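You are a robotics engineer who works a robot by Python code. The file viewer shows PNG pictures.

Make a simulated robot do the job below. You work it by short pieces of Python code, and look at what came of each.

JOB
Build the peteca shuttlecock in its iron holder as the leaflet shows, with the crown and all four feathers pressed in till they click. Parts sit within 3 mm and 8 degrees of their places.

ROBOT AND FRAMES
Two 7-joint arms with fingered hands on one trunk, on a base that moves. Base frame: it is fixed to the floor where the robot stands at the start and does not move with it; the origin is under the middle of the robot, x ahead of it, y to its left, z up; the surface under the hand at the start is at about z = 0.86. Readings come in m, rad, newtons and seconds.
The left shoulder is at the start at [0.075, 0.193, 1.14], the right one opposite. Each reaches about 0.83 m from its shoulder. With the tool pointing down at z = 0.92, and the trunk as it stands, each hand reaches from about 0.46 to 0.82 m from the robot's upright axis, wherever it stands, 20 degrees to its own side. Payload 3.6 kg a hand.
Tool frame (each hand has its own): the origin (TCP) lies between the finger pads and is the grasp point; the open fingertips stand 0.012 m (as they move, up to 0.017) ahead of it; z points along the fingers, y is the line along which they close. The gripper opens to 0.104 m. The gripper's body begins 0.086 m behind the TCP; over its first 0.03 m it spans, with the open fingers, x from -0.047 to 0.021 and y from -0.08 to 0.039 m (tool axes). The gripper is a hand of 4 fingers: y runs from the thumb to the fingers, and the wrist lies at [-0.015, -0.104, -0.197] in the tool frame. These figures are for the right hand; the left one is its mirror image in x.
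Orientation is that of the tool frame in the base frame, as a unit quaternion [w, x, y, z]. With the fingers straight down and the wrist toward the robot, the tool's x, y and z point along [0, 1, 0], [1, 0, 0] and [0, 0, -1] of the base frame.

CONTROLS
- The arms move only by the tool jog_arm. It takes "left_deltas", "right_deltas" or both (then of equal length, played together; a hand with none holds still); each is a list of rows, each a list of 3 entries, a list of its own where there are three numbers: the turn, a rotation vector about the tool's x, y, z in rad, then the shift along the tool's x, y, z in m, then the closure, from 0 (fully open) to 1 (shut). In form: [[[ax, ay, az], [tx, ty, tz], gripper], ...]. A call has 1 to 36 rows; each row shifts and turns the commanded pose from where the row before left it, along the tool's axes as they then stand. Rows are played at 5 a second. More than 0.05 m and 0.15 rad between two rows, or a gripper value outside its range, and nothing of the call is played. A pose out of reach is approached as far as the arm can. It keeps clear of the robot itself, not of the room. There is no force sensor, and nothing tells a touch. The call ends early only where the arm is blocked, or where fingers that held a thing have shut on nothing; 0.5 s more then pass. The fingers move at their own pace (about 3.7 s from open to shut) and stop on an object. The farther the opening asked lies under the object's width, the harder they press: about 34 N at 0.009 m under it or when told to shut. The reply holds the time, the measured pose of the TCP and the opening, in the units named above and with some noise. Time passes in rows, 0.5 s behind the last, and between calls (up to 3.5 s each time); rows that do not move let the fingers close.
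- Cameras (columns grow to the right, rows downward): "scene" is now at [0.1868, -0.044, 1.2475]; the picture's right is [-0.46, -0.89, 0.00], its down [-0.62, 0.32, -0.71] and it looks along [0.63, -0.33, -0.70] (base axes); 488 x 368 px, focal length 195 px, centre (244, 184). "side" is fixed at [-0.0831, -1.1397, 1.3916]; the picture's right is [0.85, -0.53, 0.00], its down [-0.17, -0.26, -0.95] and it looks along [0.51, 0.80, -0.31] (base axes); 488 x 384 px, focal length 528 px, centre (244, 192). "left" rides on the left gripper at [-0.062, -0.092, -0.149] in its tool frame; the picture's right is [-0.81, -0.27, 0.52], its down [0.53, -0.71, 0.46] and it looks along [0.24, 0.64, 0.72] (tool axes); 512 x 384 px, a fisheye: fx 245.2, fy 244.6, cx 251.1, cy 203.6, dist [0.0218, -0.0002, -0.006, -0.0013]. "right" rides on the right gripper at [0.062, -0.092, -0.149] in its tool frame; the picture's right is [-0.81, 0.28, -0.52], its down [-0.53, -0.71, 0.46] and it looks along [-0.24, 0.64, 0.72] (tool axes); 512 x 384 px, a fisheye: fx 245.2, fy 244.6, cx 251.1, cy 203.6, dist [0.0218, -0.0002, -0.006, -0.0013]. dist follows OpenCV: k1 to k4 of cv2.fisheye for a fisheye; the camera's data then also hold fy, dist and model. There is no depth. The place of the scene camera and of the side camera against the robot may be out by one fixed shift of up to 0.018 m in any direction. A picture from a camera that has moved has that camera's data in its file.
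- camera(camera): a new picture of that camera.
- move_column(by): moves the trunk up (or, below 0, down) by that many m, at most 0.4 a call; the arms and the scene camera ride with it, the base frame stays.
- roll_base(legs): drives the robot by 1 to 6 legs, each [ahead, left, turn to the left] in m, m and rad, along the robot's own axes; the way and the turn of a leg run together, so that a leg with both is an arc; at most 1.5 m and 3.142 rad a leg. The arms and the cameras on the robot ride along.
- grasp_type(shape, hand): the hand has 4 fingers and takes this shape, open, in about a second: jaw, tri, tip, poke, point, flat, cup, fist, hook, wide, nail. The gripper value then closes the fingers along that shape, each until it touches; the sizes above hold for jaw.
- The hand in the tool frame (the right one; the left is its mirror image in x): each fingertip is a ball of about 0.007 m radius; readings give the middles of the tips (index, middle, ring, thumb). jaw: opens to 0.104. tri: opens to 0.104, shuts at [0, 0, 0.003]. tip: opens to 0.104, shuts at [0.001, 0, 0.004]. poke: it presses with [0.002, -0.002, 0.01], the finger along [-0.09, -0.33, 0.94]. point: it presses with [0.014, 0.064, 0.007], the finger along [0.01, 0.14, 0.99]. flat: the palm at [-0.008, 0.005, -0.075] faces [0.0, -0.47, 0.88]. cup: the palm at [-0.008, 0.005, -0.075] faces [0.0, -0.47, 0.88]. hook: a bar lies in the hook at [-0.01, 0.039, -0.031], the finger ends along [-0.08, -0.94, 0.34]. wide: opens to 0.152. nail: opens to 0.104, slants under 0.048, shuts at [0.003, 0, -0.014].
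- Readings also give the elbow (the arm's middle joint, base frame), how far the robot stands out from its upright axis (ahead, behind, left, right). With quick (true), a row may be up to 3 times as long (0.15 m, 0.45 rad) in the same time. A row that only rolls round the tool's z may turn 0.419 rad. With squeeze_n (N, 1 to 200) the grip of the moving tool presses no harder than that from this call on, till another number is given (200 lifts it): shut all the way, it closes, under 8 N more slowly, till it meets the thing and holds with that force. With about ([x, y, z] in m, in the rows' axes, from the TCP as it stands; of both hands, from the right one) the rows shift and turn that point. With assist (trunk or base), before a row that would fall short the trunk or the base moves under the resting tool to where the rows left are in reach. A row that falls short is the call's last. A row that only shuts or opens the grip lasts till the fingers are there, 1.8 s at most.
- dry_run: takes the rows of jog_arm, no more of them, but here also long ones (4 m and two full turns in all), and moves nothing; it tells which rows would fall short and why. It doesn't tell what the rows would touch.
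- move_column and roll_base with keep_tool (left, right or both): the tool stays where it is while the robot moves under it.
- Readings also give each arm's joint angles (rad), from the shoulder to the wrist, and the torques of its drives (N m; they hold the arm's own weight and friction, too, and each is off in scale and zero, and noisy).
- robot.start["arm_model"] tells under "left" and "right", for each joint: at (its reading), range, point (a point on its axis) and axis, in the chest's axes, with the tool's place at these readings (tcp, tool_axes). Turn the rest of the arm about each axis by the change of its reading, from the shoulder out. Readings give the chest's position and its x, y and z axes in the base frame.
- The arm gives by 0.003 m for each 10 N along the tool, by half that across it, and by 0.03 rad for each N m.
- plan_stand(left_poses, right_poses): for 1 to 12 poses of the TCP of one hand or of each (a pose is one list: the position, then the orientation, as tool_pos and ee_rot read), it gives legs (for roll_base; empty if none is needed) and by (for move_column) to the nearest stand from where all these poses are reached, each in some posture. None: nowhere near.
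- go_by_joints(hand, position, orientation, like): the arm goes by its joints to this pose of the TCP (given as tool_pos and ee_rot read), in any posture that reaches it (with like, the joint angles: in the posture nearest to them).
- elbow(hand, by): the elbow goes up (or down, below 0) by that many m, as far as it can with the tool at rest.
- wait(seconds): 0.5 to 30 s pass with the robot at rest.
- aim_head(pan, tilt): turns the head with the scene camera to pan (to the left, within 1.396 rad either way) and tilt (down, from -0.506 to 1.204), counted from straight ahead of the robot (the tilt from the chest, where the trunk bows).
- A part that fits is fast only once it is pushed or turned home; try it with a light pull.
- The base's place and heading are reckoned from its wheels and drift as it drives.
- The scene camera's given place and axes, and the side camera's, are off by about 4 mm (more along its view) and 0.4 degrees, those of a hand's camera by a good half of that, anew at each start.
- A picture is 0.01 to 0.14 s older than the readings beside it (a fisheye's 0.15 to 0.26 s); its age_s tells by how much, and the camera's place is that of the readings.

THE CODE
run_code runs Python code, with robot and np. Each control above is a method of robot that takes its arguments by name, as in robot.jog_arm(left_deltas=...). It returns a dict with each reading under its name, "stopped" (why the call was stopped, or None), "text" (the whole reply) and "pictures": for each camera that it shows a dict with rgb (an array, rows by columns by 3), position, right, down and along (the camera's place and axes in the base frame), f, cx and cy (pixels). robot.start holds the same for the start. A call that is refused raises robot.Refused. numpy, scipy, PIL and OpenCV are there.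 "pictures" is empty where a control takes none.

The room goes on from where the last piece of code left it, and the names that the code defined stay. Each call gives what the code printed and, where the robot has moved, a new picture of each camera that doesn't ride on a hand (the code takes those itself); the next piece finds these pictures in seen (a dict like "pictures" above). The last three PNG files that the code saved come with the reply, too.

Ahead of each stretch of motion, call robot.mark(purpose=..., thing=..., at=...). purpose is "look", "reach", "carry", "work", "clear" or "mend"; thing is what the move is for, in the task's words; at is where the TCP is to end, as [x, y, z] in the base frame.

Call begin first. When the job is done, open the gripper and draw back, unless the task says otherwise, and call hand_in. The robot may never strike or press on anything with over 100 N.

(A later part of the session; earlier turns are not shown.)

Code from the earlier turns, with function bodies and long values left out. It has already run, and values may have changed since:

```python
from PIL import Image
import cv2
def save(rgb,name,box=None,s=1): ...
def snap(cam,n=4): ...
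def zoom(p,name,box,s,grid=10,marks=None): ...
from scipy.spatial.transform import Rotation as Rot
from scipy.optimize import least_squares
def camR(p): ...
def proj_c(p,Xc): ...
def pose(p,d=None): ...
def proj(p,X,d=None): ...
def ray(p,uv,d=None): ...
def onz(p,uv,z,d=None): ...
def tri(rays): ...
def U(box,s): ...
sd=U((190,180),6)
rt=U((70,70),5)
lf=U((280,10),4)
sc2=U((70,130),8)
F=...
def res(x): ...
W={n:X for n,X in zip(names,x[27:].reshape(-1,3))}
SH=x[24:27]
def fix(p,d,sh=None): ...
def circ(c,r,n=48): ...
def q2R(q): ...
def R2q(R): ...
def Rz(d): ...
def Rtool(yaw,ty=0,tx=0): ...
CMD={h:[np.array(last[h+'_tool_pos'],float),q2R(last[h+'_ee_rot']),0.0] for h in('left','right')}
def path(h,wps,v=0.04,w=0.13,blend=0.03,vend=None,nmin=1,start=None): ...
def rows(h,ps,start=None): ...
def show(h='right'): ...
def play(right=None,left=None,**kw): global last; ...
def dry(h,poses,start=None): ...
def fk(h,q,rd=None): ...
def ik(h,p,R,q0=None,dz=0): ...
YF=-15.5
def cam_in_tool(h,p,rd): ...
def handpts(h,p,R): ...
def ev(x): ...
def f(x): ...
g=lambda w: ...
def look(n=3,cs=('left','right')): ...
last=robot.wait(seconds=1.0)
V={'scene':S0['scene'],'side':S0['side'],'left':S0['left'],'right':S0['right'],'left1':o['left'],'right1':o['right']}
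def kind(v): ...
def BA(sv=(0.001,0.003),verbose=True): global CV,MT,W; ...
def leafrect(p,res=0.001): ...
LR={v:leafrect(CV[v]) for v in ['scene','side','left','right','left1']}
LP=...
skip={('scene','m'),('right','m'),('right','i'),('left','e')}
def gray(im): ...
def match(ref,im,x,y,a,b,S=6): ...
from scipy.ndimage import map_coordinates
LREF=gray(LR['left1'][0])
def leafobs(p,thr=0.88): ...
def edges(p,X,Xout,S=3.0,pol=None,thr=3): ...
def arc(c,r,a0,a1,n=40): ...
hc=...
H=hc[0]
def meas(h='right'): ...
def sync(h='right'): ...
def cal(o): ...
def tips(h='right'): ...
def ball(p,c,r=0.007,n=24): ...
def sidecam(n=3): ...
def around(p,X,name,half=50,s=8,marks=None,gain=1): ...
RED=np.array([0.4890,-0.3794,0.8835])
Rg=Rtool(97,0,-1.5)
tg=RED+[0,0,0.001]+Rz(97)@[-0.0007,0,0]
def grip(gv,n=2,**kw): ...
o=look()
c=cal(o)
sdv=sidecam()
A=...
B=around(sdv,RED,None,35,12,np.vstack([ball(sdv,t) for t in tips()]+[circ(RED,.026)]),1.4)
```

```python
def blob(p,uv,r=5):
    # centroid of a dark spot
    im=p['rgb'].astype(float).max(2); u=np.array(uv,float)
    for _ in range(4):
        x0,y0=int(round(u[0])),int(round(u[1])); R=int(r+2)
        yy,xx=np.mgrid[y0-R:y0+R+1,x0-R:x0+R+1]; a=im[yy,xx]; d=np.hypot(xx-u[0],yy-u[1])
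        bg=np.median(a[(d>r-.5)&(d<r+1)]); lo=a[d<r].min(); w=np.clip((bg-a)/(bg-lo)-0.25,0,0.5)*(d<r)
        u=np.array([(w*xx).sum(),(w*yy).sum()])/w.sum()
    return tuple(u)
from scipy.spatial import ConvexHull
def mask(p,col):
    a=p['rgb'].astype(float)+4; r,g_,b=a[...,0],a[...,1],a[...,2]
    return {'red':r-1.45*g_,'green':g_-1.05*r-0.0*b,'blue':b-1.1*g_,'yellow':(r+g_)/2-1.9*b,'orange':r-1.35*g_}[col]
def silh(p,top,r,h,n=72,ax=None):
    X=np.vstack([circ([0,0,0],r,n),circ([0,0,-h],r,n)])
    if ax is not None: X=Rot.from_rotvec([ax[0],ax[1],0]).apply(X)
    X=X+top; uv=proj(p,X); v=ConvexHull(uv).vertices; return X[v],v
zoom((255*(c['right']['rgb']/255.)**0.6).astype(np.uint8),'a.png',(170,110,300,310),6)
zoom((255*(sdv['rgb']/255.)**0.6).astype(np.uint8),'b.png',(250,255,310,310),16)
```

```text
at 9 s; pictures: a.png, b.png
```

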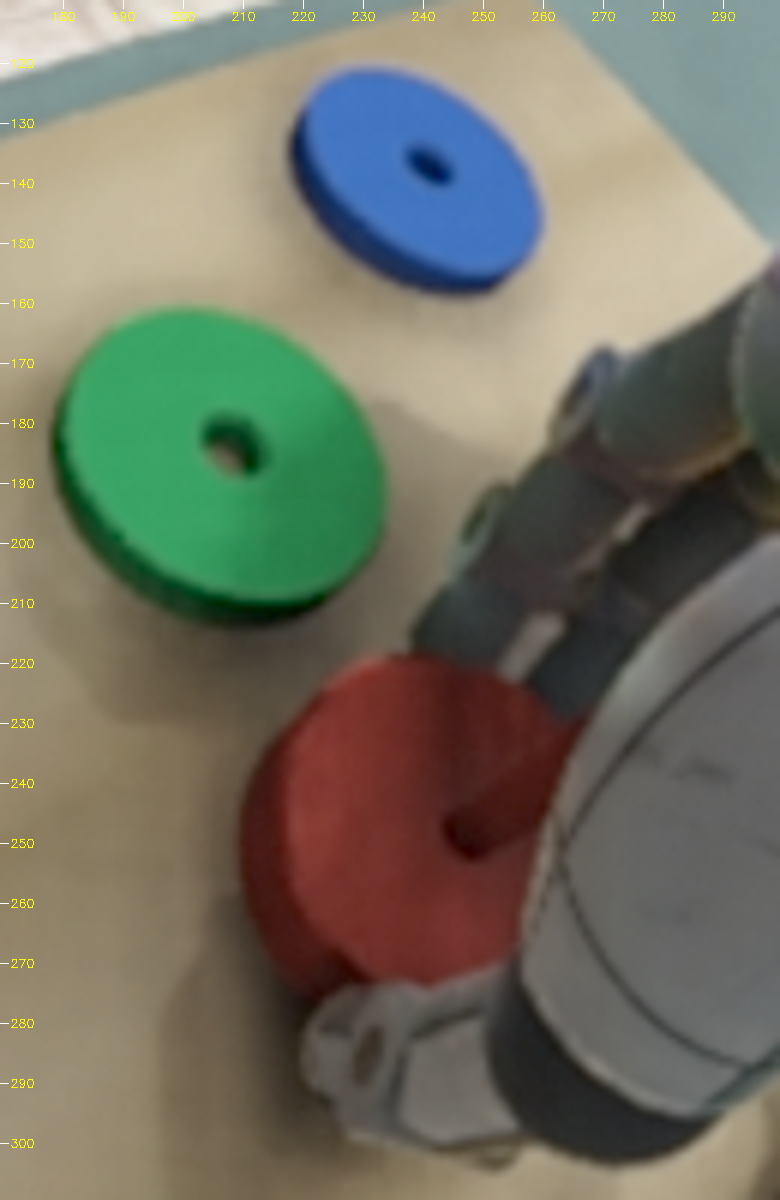

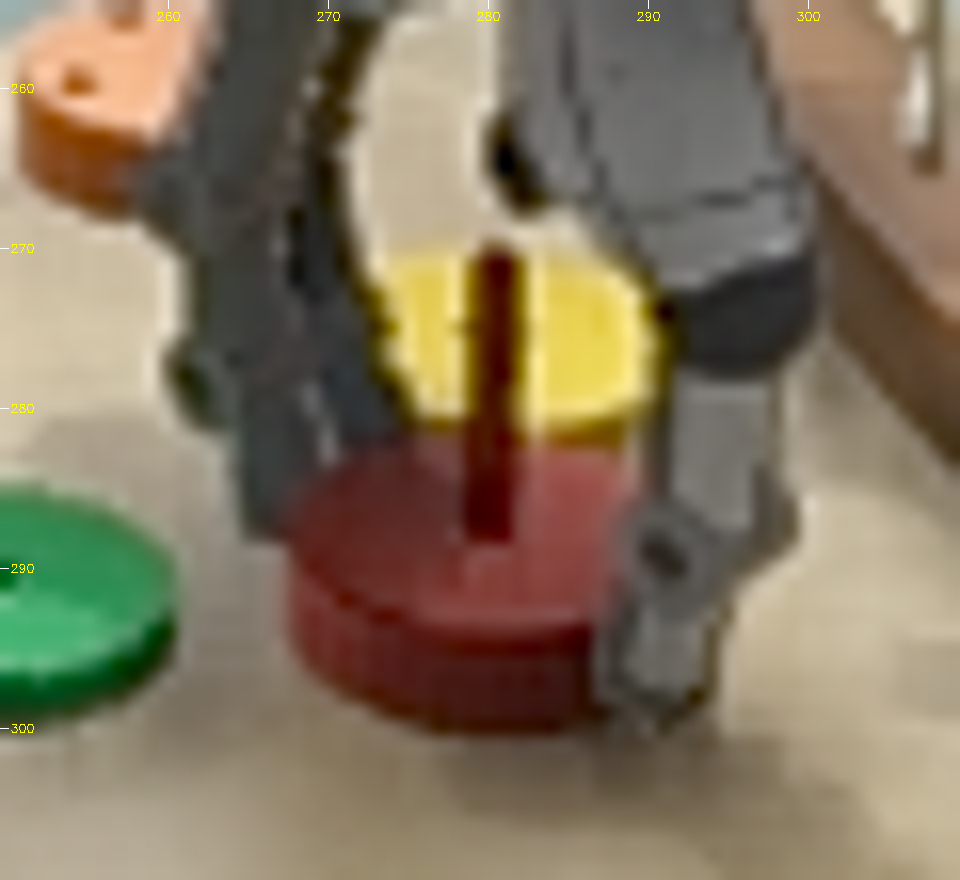

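```python
r2=U((170,110),6); V['right2']=o['right']; F['blue']['right2']=r2(430,165); F['green']['right2']=r2(235,445)
BA()
H=tri([ray(CV['left'],lf(213,770)),ray(CV['right'],rt(304,101)),ray(CV['side'],sd(522,223)),ray(CV['scene'],sc2(843,254))])[0];print(H,W['green'],W['blue'],W['yellow'],W['red2'])
Rp=Rtool(35,0,-1.5)
tg=H+[0,0,0.017+0.015]
robot.mark(purpose='carry',thing='red base',at=(H+[0,0,0.012]).tolist())
p0=CMD['right'][0]
play(right=path('right',[(p0+[0,0,0.012],None,g(0.036)),(p0+[0,0.005,0.06],None,None),([0.55,-0.17,0.955],Rtool(60,0,-1.5),None),(tg+[0,0,0.025],Rp,None),(tg,Rp,None)],v=0.035,vend=0.004))
o=look(); c=cal(o)
def inhand(v): p,R=meas(); return p+R@np.array(v)
top=inhand([0,0,0.001])
def two(X,mk,hr=70,hl=70,name='a.png',gain=1.4):
    A=around(c['right'],X,None,hr,840//(2*hr),mk,gain); B=around(c['left'],X,None,hl,840//(2*hl),mk,gain); Image.fromarray(np.hstack([A,B])).save(name)
def leftcam(o):
    p=fix(o['left'],MT['left']); ob=leafobs(p,0.93); ks=[k for k in ob if k in W]
    X=np.array([W[k] for k in ks]); uv=np.array([ob[k] for k in ks])
    q=dict(CV['left1']); q['rgb']=p['rgb']
    s=least_squares(lambda d:np.r_[((proj(q,X,d)-uv)/0.1).ravel(),d[:3]/0.0005,d[3:]/0.002],np.zeros(6),loss='soft_l1',x_scale=0.001)
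    print('left cam shift',len(ks),(s.x*1000).round(2)); return fix(q,s.x)
c['left']=leftcam(o)
two(H+[0,0,0.015],np.vstack([circ(H,.0266),circ(top,.0255),circ(top-[0,0,.016],.0255)]))
```

```text
scene [ 1.3 -0.6 -6.1] [-0.1   0.14 -0.27]
side [0.7 0.2 7.7] [-0.21  0.05 -0.1 ]
left [0.9 3.  1.7] [0.07 0.16 0.04]
right [ 2.7  1.  -2.2] [-0.04 -0.02 -0.02]
sh [ 0.0027 -0.004   0.0085] cost 42.48195711997535
scene   rms 0.16 36
side   rms 0.09 33
left [ 1.   0.1 -0.3] [ 0.09  0.09 -0.05] rms 0.12 26
right [ 0.   0.4 -0.4] [-0.07 -0.06  0.01] rms 0.21 31
left1 [-0.5  0.5  0.5] [-0.01  0.04  0.1 ] rms 0.05 16
right1 [-0.2  0.3 -0. ] [ 0.   -0.   -0.01] rms 0.11 8
right2 [ 0.7 -0.4  0.3] [ 0.03  0.04 -0.01] rms 0.06 2
[ 0.6938 -0.0797  0.8946] [ 0.4355 -0.3453  0.8759] [ 0.4299 -0.2629  0.8755] [ 0.5288 -0.327   0.8758] [ 0.4896 -0.3798  0.8826]
right t 12.0 stop None pos [ 0.6659 -0.0972  0.9502] err mm [-27.9 -17.5  23.6] rot err deg [ 0.38  0.64 -4.42] w 0.0434
  tips [[0.009, 0.0286, 0.0044], [-0.0091, 0.0285, 0.0039], [-0.0252, -0.0056, -0.0657], [0.0003, -0.0293, 0.0022]] 
  q [-1.004  2.559  1.522  1.272  1.62  -0.888 -0.002] tau [13.33 -0.1   7.17 -0.32 -0.11  0.59 -0.01]
left cam shift 6 [ 0.07  0.21 -0.11 -2.73  0.88 -0.43]
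at 12 s; pictures: scene, side, a.png
```

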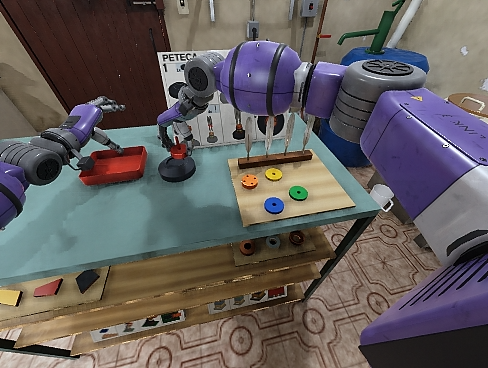

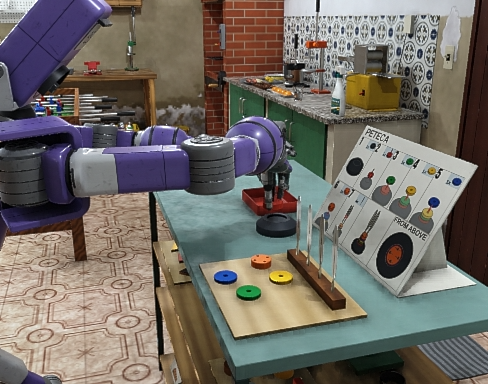

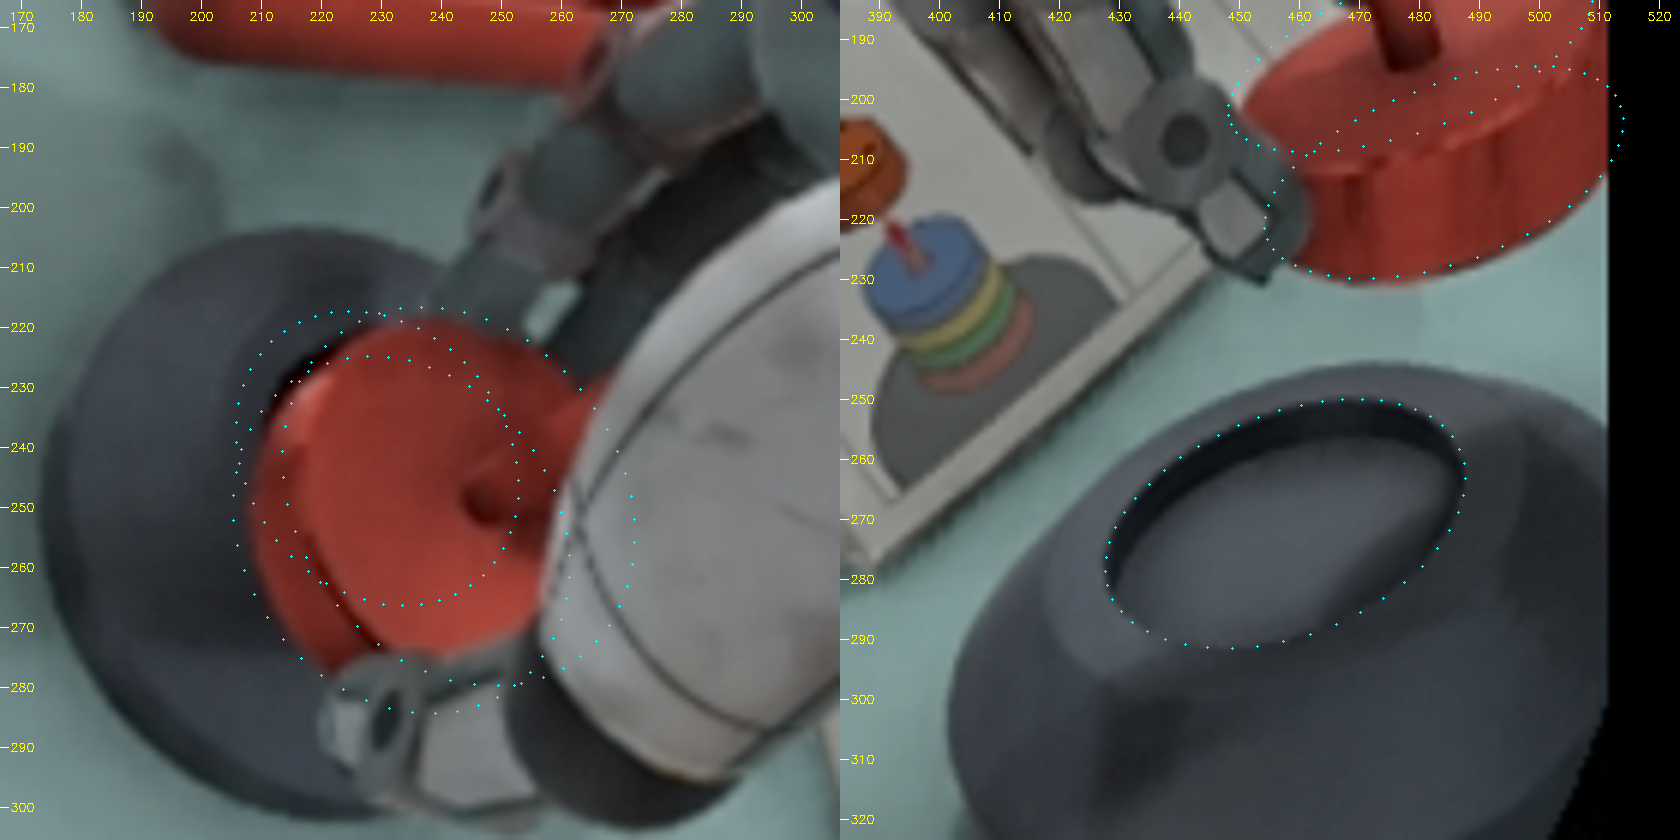

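```python
print(last['text'])
sync()
q0=np.array(last['right_joint angles'])
for yaw in [60,45,30,15,0,-15,-30]:
    for z in [0.905,0.95,1.10]:
        q,e=ik('right',np.array([H[0],H[1],z]),Rtool(yaw,0,-1.5),q0); print(yaw,z,q.round(2),round(e,4))
for yaw in [20,5,-10]:
    print(dry('right',path('right',[(tg+[0,0,0.02],Rtool(yaw,0,-1.5),None),(H+[0,0,0.01],None,None)],v=0.02)))
```

```text
t: 12.0
left_tool_pos: [0.7776, 0.0301, 0.9889]
left_ee_rot: [0.384, 0.798, 0.437, 0.158]
left_grip_width: 0.1036
left_shape: jaw
left_fingertips: [[-0.0058, 0.0577, 0.0029], [0.0113, 0.0587, 0.0035], [0.0276, 0.0601, 0.0001], [-0.0004, -0.0581, 0.0013]]
left_joint angles: [1.845, 0.473, -1.433, 1.086, 1.084, 0.019, 0.361]
left_joint torques: [15.08, 0.05, 8.7, 1.93, 0.11, 0.85, 0.15]
left_elbow: [0.3586, 0.3084, 1.072]
right_tool_pos: [0.6659, -0.0972, 0.9502]
right_ee_rot: [0.0, 0.427, 0.904, 0.011]
right_grip_width: 0.0434
right_shape: tri
right_fingertips: [[0.009, 0.0286, 0.0044], [-0.0091, 0.0285, 0.0039], [-0.0252, -0.0056, -0.0657], [0.0003, -0.0293, 0.0022]]
right_joint angles: [-1.004, 2.559, 1.522, 1.272, 1.62, -0.888, -0.002]
right_joint torques: [13.33, -0.1, 7.17, -0.32, -0.11, 0.59, -0.01]
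right_elbow: [0.352, -0.3384, 1.1494]
right hand out of reach, approached as far as the arm can: row 13 (row 13: joint 2 at its end (1 is at the shoulder); short by 0.007 m and 0.017 rad)
right joints allow a turn about the tool's z of: [0.349, 0.0]
trunk travel left (down, up): [-0.374, 0.162]
robot x, y, heading: [-0.0043, 0.002, -0.004]
stands out: [0.839, 0.267, 0.379, 0.407]
chest position: [0.0583, 0.0001, 1.1494]
chest axes: [[0.8639, 0.0, -0.5036], [0.0001, 1.0, 0.0001], [0.5036, -0.0001, 0.8639]]
head pan, tilt: [-0.48, 0.777]
60 0.905 [-1.14  2.56  1.55  1.2   1.84 -0.67 -0.57] 0.242
60 0.95 [-1.07  2.56  1.57  1.2   1.86 -0.75 -0.54] 0.2283
60 1.1 [-0.81  2.56  1.57  1.17  1.97 -0.9  -0.48] 0.2916
45 0.905 [-1.14  2.56  1.55  1.26  1.57 -0.66 -0.12] 0.1791
45 0.95 [-1.07  2.56  1.57  1.26  1.62 -0.74 -0.12] 0.1665
45 1.1 [-0.8   2.56  1.57  1.23  1.78 -0.89 -0.12] 0.2333
30 0.905 [-1.14  2.56  1.55  1.33  1.27 -0.7   0.35] 0.1552
30 0.95 [-1.06  2.56  1.57  1.34  1.34 -0.78  0.32] 0.1434
30 1.1 [-0.79  2.56  1.57  1.3   1.56 -0.92  0.27] 0.2106
15 0.905 [-1.14  2.56  1.55  1.41  1.03 -0.79  0.77] 0.1761
15 0.95 [-1.07  2.56  1.57  1.41  1.11 -0.87  0.73] 0.1642
15 1.1 [-0.78  2.56  1.57  1.38  1.36 -0.98  0.64] 0.2275
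0 0.905 [-1.14  2.56  1.53  1.47  0.87 -0.89  1.12] 0.2366
0 0.95 [-1.07  2.56  1.57  1.48  0.94 -0.96  1.07] 0.2241
0 1.1 [-0.78  2.56  1.57  1.45  1.2  -1.06  0.96] 0.2814
-15 0.905 [-1.14  2.56  1.53  1.51  0.78 -0.98  1.41] 0.3252
-15 0.95 [-1.08  2.56  1.57  1.52  0.85 -1.06  1.35] 0.3122
-15 1.1 [-0.79  2.56  1.57  1.5   1.11 -1.15  1.24] 0.364
-30 0.905 [-1.14  2.56  1.52  1.53  0.76 -1.07  1.64] 0.4302
-30 0.95 [-1.08  2.56  1.57  1.55  0.82 -1.14  1.6 ] 0.4174
-30 1.1 [-0.79  2.56  1.57  1.53  1.06 -1.22  1.49] 0.4659
right hand would fall short: row 2, 3, 4 (row 2: joint 2 at its end (1 is at the shoulder); short by 0.006 m and 0.052 rad; another posture of the arm reaches the last pose; with assist the robot looks for a place from which the rows are in reach)
right fingertips at the last pose, as now bent (base frame): [[0.715, -0.063, 0.902], [0.723, -0.079, 0.902], [0.694, -0.106, 0.971], [0.664, -0.091, 0.901]]
right hand would fall short: row 2, 3, 4, 5, 6, 7 (row 2: joint 2 at its end (1 is at the shoulder); short by 0.004 m and 0.07 rad; another posture of the arm reaches the last pose; with assist the robot looks for a place from which the rows are in reach)
right fingertips at the last pose, as now bent (base frame): [[0.719, -0.069, 0.902], [0.722, -0.087, 0.902], [0.687, -0.106, 0.971], [0.662, -0.084, 0.901]]
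right hand would fall short: row 3, 4, 5, 6, 7, 8, 9 (row 3: joint 2 at its end (1 is at the shoulder); short by 0.005 m and 0.07 rad; another posture of the arm reaches the last pose; with assist the robot looks for a place from which the rows are in reach)
right fingertips at the last pose, as now bent (base frame): [[0.722, -0.077, 0.902], [0.719, -0.095, 0.902], [0.681, -0.104, 0.971], [0.663, -0.076, 0.901]]
at 12 s; pictures: scene, side
```

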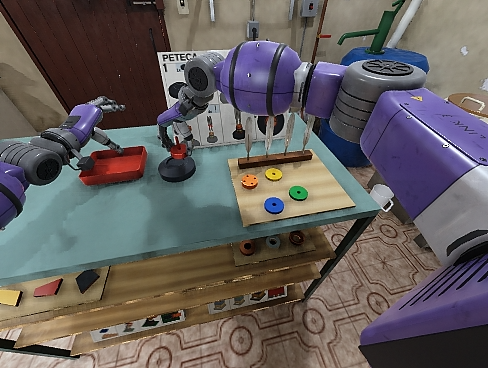

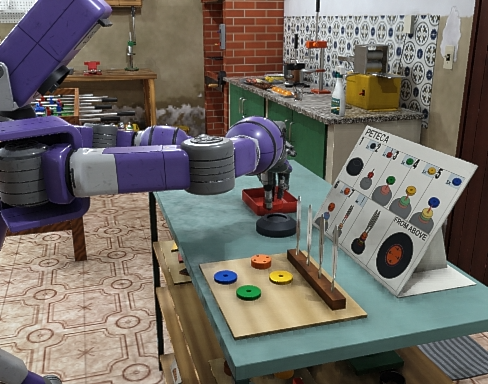

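```python
keys=[([H[0],H[1],0.905],35),([H[0],H[1],0.96],45),([.529,-.327,.878],70),([.4355,-.345,.878],35),([.43,-.263,.878],35),([.53,-.246,.885],55),([H[0],H[1],1.07],YF),([H[0],H[1],1.14],YF),([.606,-.282,1.02],YF),([.557,-.455,1.02],YF),([.557,-.455,1.12],YF)]
for dx,dy,th in [(0,0,.2),(0,0,.3),(0.04,0.04,.15),(0.04,0.08,0.1),(0.04,0.12,0)]:
    Rb=Rz(np.degrees(th)); tb=np.array([dx,dy,0]); print('---',dx,dy,th)
    for p,y in keys:
        q,e=ik('right',Rb.T@(np.array(p)-tb),Rb.T@Rtool(y),np.array([-.8,2.3,1.3,1.4,1.6,-1,0])); print(np.round(p,2),y,q.round(2),round(e,3))
    q,e=ik('left',Rb.T@(CMD['left'][0]-tb),Rb.T@CMD['left'][1]); print('left',q.round(2),round(e,3))
```

```text
--- 0 0 0.2
[ 0.69 -0.08  0.9 ] 35 [-0.96  2.36  1.31  1.34  1.56 -0.75  0.19] 0.0
[ 0.69 -0.08  0.96] 45 [-0.91  2.36  1.41  1.27  1.77 -0.89 -0.14] 0.0
[ 0.53 -0.33  0.88] 70 [-0.96  1.65  1.27  1.52  2.21 -1.06 -1.22] 0.0
[ 0.44 -0.34  0.88] 35 [-0.88  1.17  1.24  2.09  1.65 -0.83 -0.37] 0.0
[ 0.43 -0.26  0.88] 35 [-0.91  1.27  1.22  2.31  1.35 -0.79  0.07] 0.0
[ 0.53 -0.25  0.88] 55 [-0.91  1.66  1.24  1.84  1.86 -0.8  -0.56] 0.0
[ 0.69 -0.08  1.07] -15.5 [-0.6   2.54  1.26  1.35  1.33 -1.36  1.22] 0.0
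[ 0.69 -0.08  1.14] -15.5 [-0.66  2.56  1.57  1.25  1.23 -1.55  1.08] 0.032
[ 0.61 -0.28  1.02] -15.5 [-0.65  1.84  1.36  1.85  1.16 -1.36  1.04] 0.0
[ 0.56 -0.46  1.02] -15.5 [-0.67  1.48  1.48  1.7   1.26 -1.28  0.52] 0.0
[ 0.56 -0.46  1.12] -15.5 [-0.48  1.62  1.57  1.56  1.29 -1.56  0.42] 0.0
left [ 2.02  0.06 -1.88  0.7   0.96  0.27  0.86] 0.001
--- 0 0 0.3
[ 0.69 -0.08  0.9 ] 35 [-0.93  2.19  1.28  1.44  1.52 -0.75  0.23] 0.0
[ 0.69 -0.08  0.96] 45 [-0.88  2.19  1.37  1.37  1.74 -0.88 -0.1 ] 0.0
[ 0.53 -0.33  0.88] 70 [-0.82  1.49  1.16  1.56  2.17 -1.1  -1.22] 0.0
[ 0.44 -0.34  0.88] 35 [-0.89  1.    1.27  2.1   1.67 -0.87 -0.44] 0.0
[ 0.43 -0.26  0.88] 35 [-0.93  1.09  1.25  2.33  1.39 -0.8  -0.01] 0.0
[ 0.53 -0.25  0.88] 55 [-0.85  1.48  1.21  1.89  1.84 -0.84 -0.58] 0.0
[ 0.69 -0.08  1.07] -15.5 [-0.58  2.38  1.27  1.46  1.28 -1.41  1.25] 0.0
[ 0.69 -0.08  1.14] -15.5 [-0.46  2.44  1.26  1.32  1.39 -1.48  1.13] 0.0
[ 0.61 -0.28  1.02] -15.5 [-0.65  1.67  1.41  1.91  1.14 -1.42  1.  ] 0.0
[ 0.56 -0.46  1.02] -15.5 [-0.7   1.33  1.57  1.73  1.25 -1.33  0.47] 0.0
[ 0.56 -0.46  1.12] -15.5 [-0.51  1.49  1.69  1.58  1.24 -1.63  0.38] 0.0
left [ 1.97 -0.26 -2.04  0.22  0.68  0.45  1.3 ] 0.01
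--- 0.04 0.04 0.15
[ 0.69 -0.08  0.9 ] 35 [-0.94  2.26  1.29  1.52  1.51 -0.75  0.23] 0.0
[ 0.69 -0.08  0.96] 45 [-0.88  2.26  1.38  1.45  1.74 -0.88 -0.11] 0.0
[ 0.53 -0.33  0.88] 70 [-0.9   1.59  1.23  1.55  2.21 -1.11 -1.29] 0.0
[ 0.44 -0.34  0.88] 35 [-0.86  1.09  1.25  2.07  1.74 -0.9  -0.55] 0.0
[ 0.43 -0.26  0.88] 35 [-0.93  1.15  1.24  2.32  1.48 -0.8  -0.15] 0.0
[ 0.53 -0.25  0.88] 55 [-0.88  1.57  1.22  1.89  1.9  -0.85 -0.66] 0.0
[ 0.69 -0.08  1.07] -15.5 [-0.58  2.43  1.29  1.55  1.31 -1.39  1.26] 0.0
[ 0.69 -0.08  1.14] -15.5 [-0.45  2.49  1.28  1.42  1.43 -1.46  1.15] 0.0
[ 0.61 -0.28  1.02] -15.5 [-0.65  1.74  1.39  1.94  1.18 -1.36  0.97] 0.0
[ 0.56 -0.46  1.02] -15.5 [-0.68  1.43  1.51  1.7   1.31 -1.28  0.41] 0.0
[ 0.56 -0.46  1.12] -15.5 [-0.49  1.57  1.62  1.56  1.32 -1.56  0.33] 0.0
left [ 1.69  0.22 -1.17  1.13  0.8  -0.16  0.37] 0.0
--- 0.04 0.08 0.1
[ 0.69 -0.08  0.9 ] 35 [-0.95  2.26  1.31  1.46  1.6  -0.75  0.08] 0.0
[ 0.69 -0.08  0.96] 45 [-0.91  2.27  1.42  1.38  1.81 -0.91 -0.24] 0.0
[ 0.53 -0.33  0.88] 70 [-0.99  1.67  1.3   1.38  2.27 -1.19 -1.41] 0.0
[ 0.44 -0.34  0.88] 35 [-0.81  1.16  1.22  1.93  1.83 -0.94 -0.68] 0.0
[ 0.43 -0.26  0.88] 35 [-0.9   1.19  1.24  2.2   1.61 -0.82 -0.33] 0.0
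[ 0.53 -0.25  0.88] 55 [-0.9   1.61  1.24  1.78  2.   -0.89 -0.82] 0.0
[ 0.69 -0.08  1.07] -15.5 [-0.59  2.42  1.29  1.53  1.31 -1.35  1.18] 0.0
[ 0.69 -0.08  1.14] -15.5 [-0.46  2.48  1.29  1.4   1.44 -1.42  1.07] 0.0
[ 0.61 -0.28  1.02] -15.5 [-0.65  1.76  1.38  1.84  1.21 -1.3   0.86] 0.0
[ 0.56 -0.46  1.02] -15.5 [-0.67  1.51  1.47  1.55  1.36 -1.22  0.29] 0.0
[ 0.56 -0.46  1.12] -15.5 [-0.47  1.64  1.56  1.4   1.36 -1.5   0.21] 0.0
left [ 1.62  0.17 -1.04  1.15  0.6  -0.25  0.44] 0.0
--- 0.04 0.12 0
[ 0.69 -0.08  0.9 ] 35 [-1.    2.36  1.37  1.33  1.71 -0.77 -0.11] 0.0
[ 0.69 -0.08  0.96] 45 [-0.96  2.38  1.48  1.23  1.87 -0.95 -0.39] 0.0
[ 0.53 -0.33  0.88] 70 [-1.13  1.86  1.47  1.16  2.28 -1.29 -1.51] 0.0
[ 0.44 -0.34  0.88] 35 [-0.79  1.34  1.17  1.77  1.94 -0.94 -0.81] 0.0
[ 0.43 -0.26  0.88] 35 [-0.86  1.33  1.21  2.06  1.72 -0.83 -0.47] 0.0
[ 0.53 -0.25  0.88] 55 [-0.99  1.75  1.33  1.61  2.1  -0.94 -0.95] 0.0
[ 0.69 -0.08  1.07] -15.5 [-0.6   2.49  1.29  1.44  1.35 -1.28  1.08] 0.0
[ 0.69 -0.08  1.14] -15.5 [-0.49  2.55  1.29  1.3   1.47 -1.36  0.96] 0.0
[ 0.61 -0.28  1.02] -15.5 [-0.66  1.88  1.34  1.7   1.27 -1.2   0.76] 0.0
[ 0.56 -0.46  1.02] -15.5 [-0.65  1.68  1.39  1.35  1.47 -1.14  0.16] 0.0
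[ 0.56 -0.46  1.12] -15.5 [-0.46  1.81  1.44  1.19  1.47 -1.38  0.09] 0.0
left [ 1.54  0.19 -0.92  1.23  0.41 -0.34  0.53] 0.0
at 12 s; pictures: none, as the robot has not moved
```

```python
robot.mark(purpose='carry',thing='red base',at=(H+[0,0,0.012]).tolist())
last=robot.roll_base(legs=[[0.045,0.055,0.17]],keep_tool='both'); print(last['text']); show(); show('left')
o=look(); c=cal(o)
save(np.hstack([o['left']['rgb'],o['right']['rgb']]),'b.png',None,1.9)
top=inhand([0,0,0.001])
two(H+[0,0,0.015],np.vstack([circ(H,.0266),circ(top,.0255),circ(H-[0,0,.032],.055)]))
```

```text
t: 14.3
left_tool_pos: [0.7762, 0.0222, 0.9895]
left_ee_rot: [0.385, 0.801, 0.432, 0.154]
left_grip_width: 0.1036
left_shape: jaw
left_fingertips: [[-0.0058, 0.0577, 0.0029], [0.0113, 0.0587, 0.0035], [0.0276, 0.0601, 0.0001], [-0.0004, -0.0581, 0.0013]]
left_joint angles: [1.681, 0.131, -1.148, 1.065, 0.85, -0.171, 0.272]
left_joint torques: [15.02, -0.67, 8.12, 5.56, 0.04, 0.76, 0.1]
left_elbow: [0.3691, 0.3196, 1.0268]
right_tool_pos: [0.6652, -0.1044, 0.9495]
right_ee_rot: [0.001, 0.428, 0.904, 0.013]
right_grip_width: 0.0434
right_shape: tri
right_fingertips: [[0.009, 0.0286, 0.0044], [-0.0091, 0.0285, 0.0039], [-0.0252, -0.0056, -0.0657], [0.0003, -0.0293, 0.0022]]
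right_joint angles: [-0.976, 2.053, 1.482, 1.651, 1.58, -0.874, 0.049]
right_joint torques: [10.42, 1.2, 7.79, -0.75, -0.06, 0.49, 0.02]
right_elbow: [0.356, -0.3524, 1.1493]
trunk travel left (down, up): [-0.375, 0.161]
robot x, y, heading: [0.042, 0.0554, 0.161]
stands out: [0.783, 0.266, 0.284, 0.522]
chest position: [0.0971, 0.067, 1.152]
chest axes: [[0.8542, 0.1396, -0.5009], [-0.1613, 0.9869, 0.0001], [0.4943, 0.0807, 0.8655]]
head pan, tilt: [-0.48, 0.777]
right t 14.3 stop None pos [ 0.6652 -0.1044  0.9495] err mm [-0.7 -7.2 -0.7] rot err deg [-0.26 -0.01  0.1 ] w 0.0434
  tips [[0.009, 0.0286, 0.0044], [-0.0091, 0.0285, 0.0039], [-0.0252, -0.0056, -0.0657], [0.0003, -0.0293, 0.0022]] 
  q [-0.976  2.053  1.482  1.651  1.58  -0.874  0.049] tau [10.42  1.2   7.79 -0.75 -0.06  0.49  0.02]
left t 14.3 stop None pos [0.7762 0.0222 0.9895] err mm [-1.3 -8.   0.9] rot err deg [ 0.15 -0.69  0.41] w 0.1036
  tips [[-0.0058, 0.0577, 0.0029], [0.0113, 0.0587, 0.0035], [0.0276, 0.0601, 0.0001], [-0.0004, -0.0581, 0.0013]] 
  q [ 1.681  0.131 -1.148  1.065  0.85  -0.171  0.272] tau [15.02 -0.67  8.12  5.56  0.04  0.76  0.1 ]
at 14 s; pictures: scene, side, b.png, a.png
```

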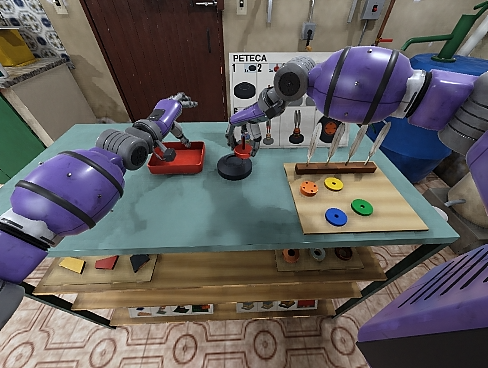

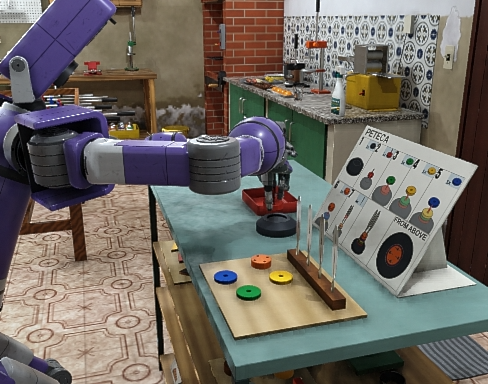

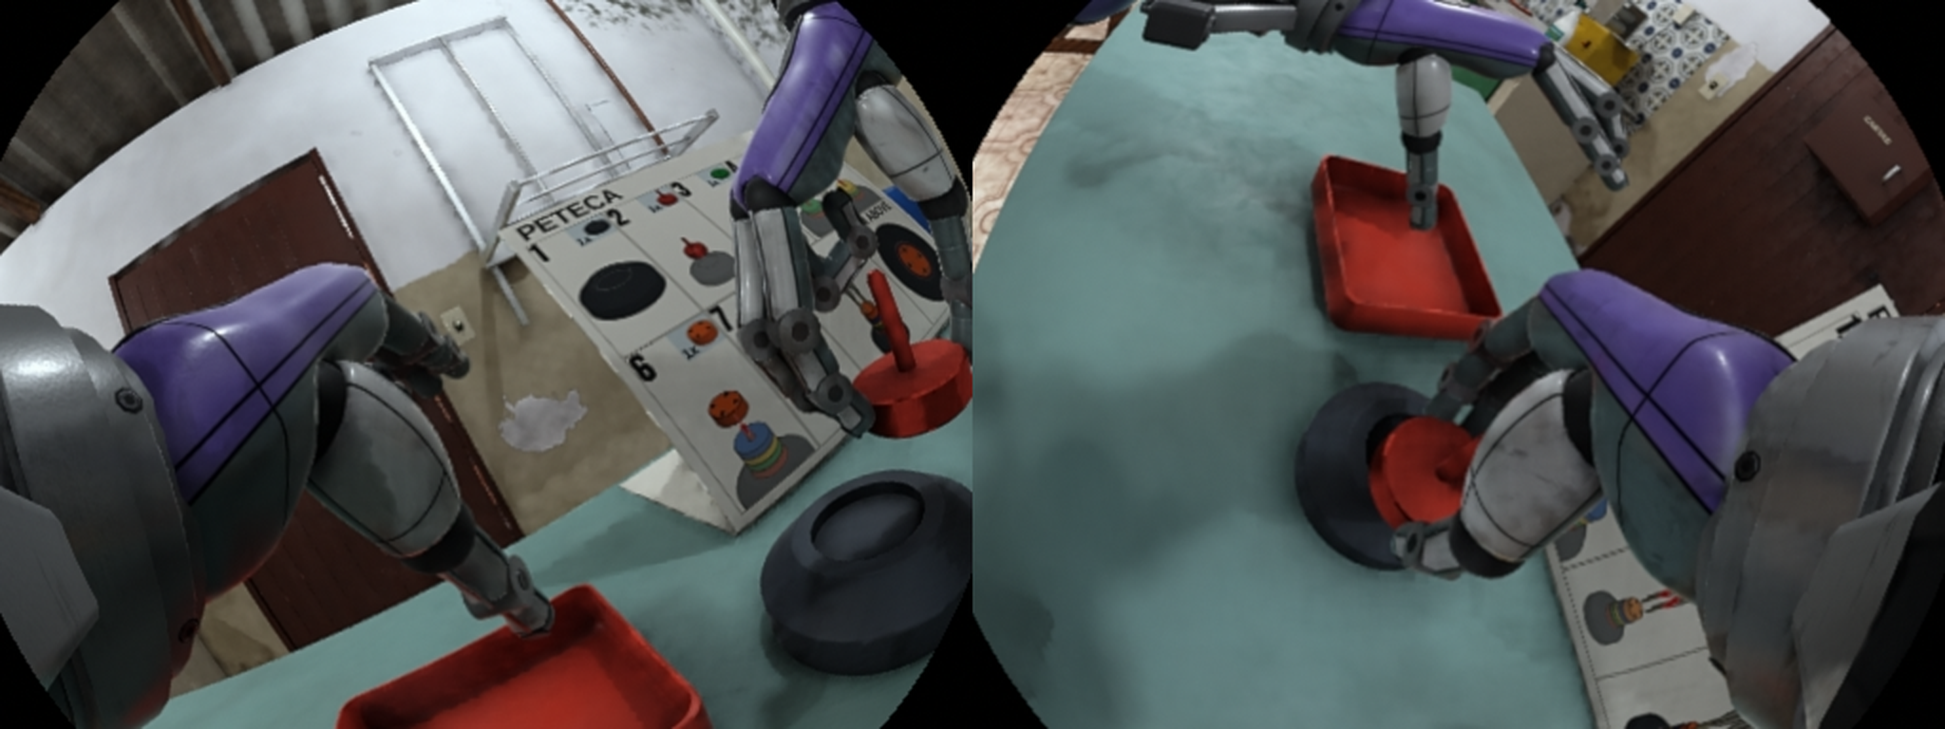

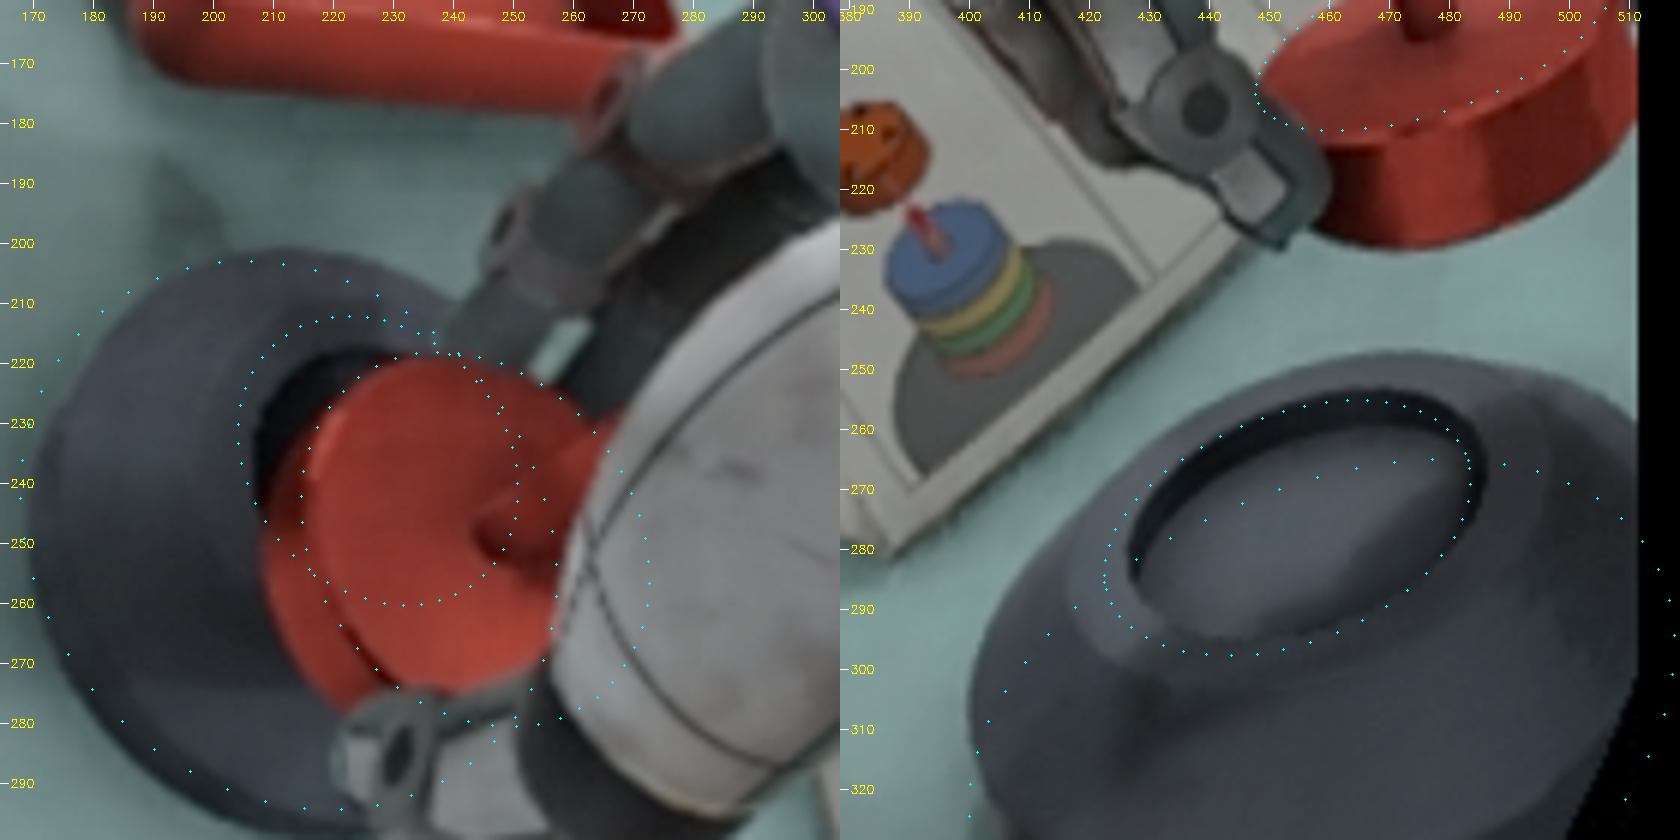

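```python
def efit(model,x0,prior=None,S=(3,2,1.5),thr=3,verbose=True):
    """model(x)-> list of (cam,X,Xout[,pol])"""
    x=np.array(x0,float); x00=x.copy()
    for s_ in S:
        E=[edges(m[0],m[1],m[2],s_,m[3] if len(m)>3 else None,thr) for m in model(x)]
        def f(x):
            r=[(((proj(m[0],m[1])-e[0])*e[1]).sum(1)[e[2]])/0.25 for m,e in zip(model(x),E)]
            if prior is not None: r.append((x-x00)/np.array(prior))
            return np.concatenate(r)
        s=least_squares(f,x,loss='cauchy' if s_<=2 else 'soft_l1',x_scale=0.001); x=s.x
    if verbose: print('efit',x,'med px',np.median(abs(s.fun)).round(2)*0.25,'n',len(s.fun))
    return x
def cm(p,c,r,a0=0,a1=355,n=48,pol=None): return (p,arc(c,r,a0,a1,n),arc(c,r+0.001,a0,a1,n),pol)
xh=efit(lambda x:[cm(CV['left1'],x[:3],x[3],-150,35,60,[1,1,1]),cm(CV['left1'],x[:3],x[3],50,200,40),cm(CV['left1'],x[:3],x[4],-100,0,30,[1,1,1]),
   cm(CV['left'],x[:3],x[3],-80,80,25,[1,1,1]),cm(CV['right'],x[:3],x[3],-50,110,25,[1,1,1]),cm(CV['side'],x[:3],x[3],-20,130,20,[1,1,1]),cm(CV['scene'],x[:3],x[3],-80,80,20,[1,1,1])],np.r_[H,.0266,.0358],S=(1.5,1.2,1),thr=2)
H=xh[:3]; RH=xh[3]; RH2=xh[4]
sn=snap('scene',4); scn=fix(sn,MT['scene'],SH)
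def T(x,X): return (np.atleast_2d(X)-H)@Rz(np.degrees(x[2])).T+H+[x[0],x[1],0]
ks=['blue','green','yellow','h1','h2','h3','h4']
g0=[0,-.006,-.01]
su=np.array([blob(scn,proj(scn,T(g0,W[k]))[0],3.2 if len(k)>2 else 2.0) for k in ks])
s=least_squares(lambda x:np.r_[((proj(scn,T(x,[W[k] for k in ks]))-su)/0.2).ravel()],g0,loss='soft_l1');print('scene',s.x,s.fun.round(1))
# left camera in the old map
pl_=dict(CV['left1']); pl_['rgb']=o['left']['rgb']; pl_=fix(pl_,[0,0,0,0.006,0.008,0])
ob=leafobs(pl_,0.9); kk=list(ob); print(kk)
d=least_squares(lambda d:np.r_[((proj(pl_,[W[k] for k in kk],d)-[ob[k] for k in kk])/0.1).ravel(),d[:3]/0.003,d[3:]/0.01],np.zeros(6),loss='soft_l1',x_scale=0.001).x
pl_=fix(pl_,d)
def locleft(p):
    for it in range(2):
        ob=leafobs(p,0.93); kk=list(ob)
        ms=[cm(p,H,RH,-150,35,60,[1,1,1]),cm(p,H,RH2,-100,0,30,[1,1,1])]; E=[edges(m[0],m[1],m[2],2,m[3]) for m in ms]
        s=least_squares(lambda d:np.r_[((proj(p,[W[k] for k in kk],d)-[ob[k] for k in kk])/0.1).ravel(),np.concatenate([((proj(p,m[1],d)-e[0])*e[1]).sum(1)[e[2]]/0.3 for m,e in zip(ms,E)]),d[:3]/0.003,d[3:]/0.01],np.zeros(6),loss='soft_l1',x_scale=0.001)
        p=fix(p,s.x)
    return p
pl_=locleft(pl_)
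Rm,tm=pose(pl_);Rn,tn=pose(c['left'])
print('left: H new',Rn@Rm.T@(H-tm)+tn-H,Rot.from_matrix(Rn@Rm.T).as_rotvec())
around(scn,W['yellow'],'a.png',50,9,T(s.x,list(W.values())))
```

```text
efit [ 0.6943 -0.08    0.8941  0.0266  0.0361] med px 0.1 n 213
scene [-0.0021  0.0013 -0.0081] [ 1.   1.   2.3  0.6  0.8 -0.8 -1.5 -0.3 -1.  -0.5 -0.8 -0.7 -0.2 -0.1]
['La', 'Lb', 'Lc', 'Lf', 'Lj', 'Lk', 'Ln']
left: H new [-0.0015 -0.0043 -0.0009] [-0.0034  0.0007 -0.0041]
at 14 s; pictures: a.png
```

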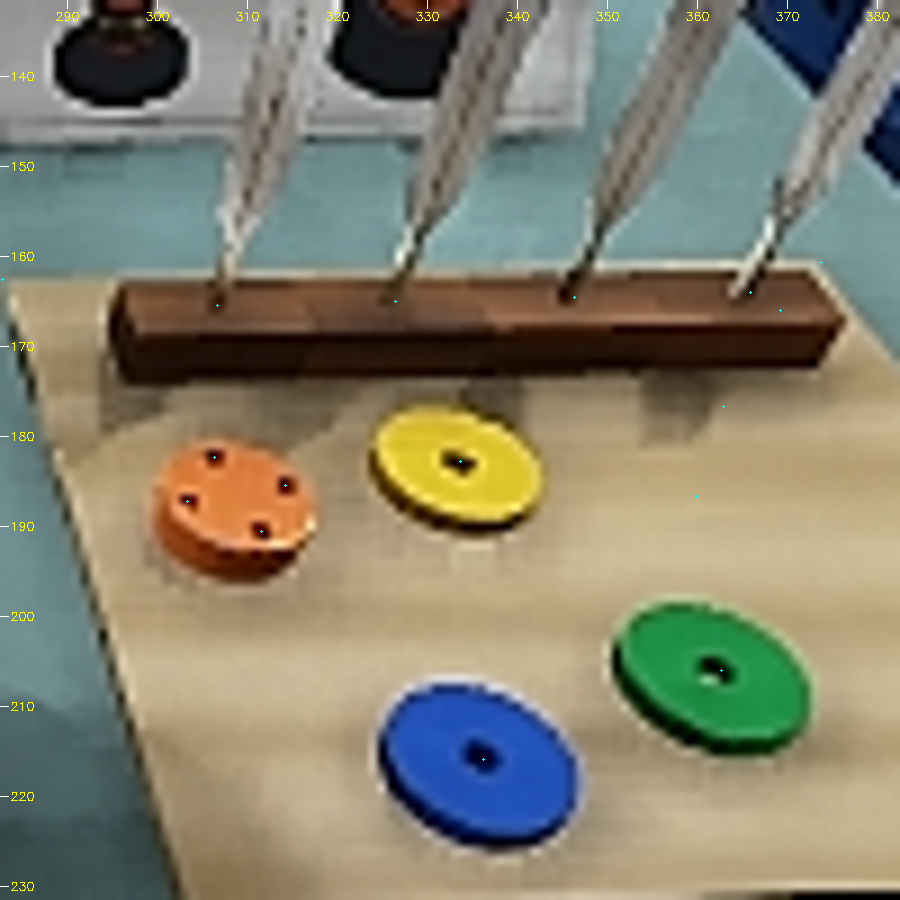

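```python
xt=[-0.0015,-0.0045,-0.0055]; Rt=Rz(np.degrees(xt[2]))
def Tc(p):
    q=dict(p); q['position']=T(xt,p['position'])[0]
    for k in('right','down','along'): q[k]=Rt@p[k]
    return q
V={k:Tc(v) for k,v in V.items()}; CV={k:Tc(v) for k,v in CV.items()}; LC=Tc(pl_); W={k:T(xt,v)[0] for k,v in W.items()}; H=T(xt,H)[0]; print(H)
xo=efit(lambda x:[cm(CV['left1'],H-[0,0,x[1]],x[0],60,170,40,[-1,-1,-1]),cm(CV['left1'],H-[0,0,x[1]],x[0],-15,35,20,[1,1,1]),cm(CV['left1'],H-[0,0,x[2]],x[0],60,160,40,[1,1,1])],[.0555,.018,.033],thr=2)
def leftcam(o):
    global LC
    p=dict(LC); p['rgb']=o['left']['rgb']; LC=locleft(p); return LC
sync(); sync('left')
Rp=Rtool(35,0,-1.5); tg=H+[0,0,0.017+0.012]
play(right=path('right',[(tg+[0,0,0.015],Rp,None),(tg,Rp,None)],v=0.015,vend=0.003)+[(tg,Rp,CMD['right'][2])])
o=look(); c=cal(o); c['left']=leftcam(o)
top=inhand([0,0,0.001])
two(H+[0,0,0.015],np.vstack([circ(H,RH),circ(top,.025),circ(top-[0,0,.016],.025),circ(H-[0,0,xo[1]],xo[0]),circ(H-[0,0,xo[2]],xo[0])]))
```

```text
[ 0.6928 -0.0845  0.8941]
efit [0.0546 0.0148 0.0354] med px 0.1975 n 90
right t 15.7 stop None pos [ 0.6931 -0.0824  0.9237] err mm [0.3 2.1 0.6] rot err deg [-0.14  0.08 -0.07] w 0.0434
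  tips [[0.009, 0.0286, 0.0044], [-0.0091, 0.0285, 0.0039], [-0.0252, -0.0056, -0.0657], [0.0003, -0.0293, 0.0022]] 
  q [-0.857  2.183  1.222  1.559  1.571 -0.714  0.178] tau [11.25  1.15  7.56 -1.   -0.21  0.61  0.08]
at 16 s; pictures: scene, side, a.png
```

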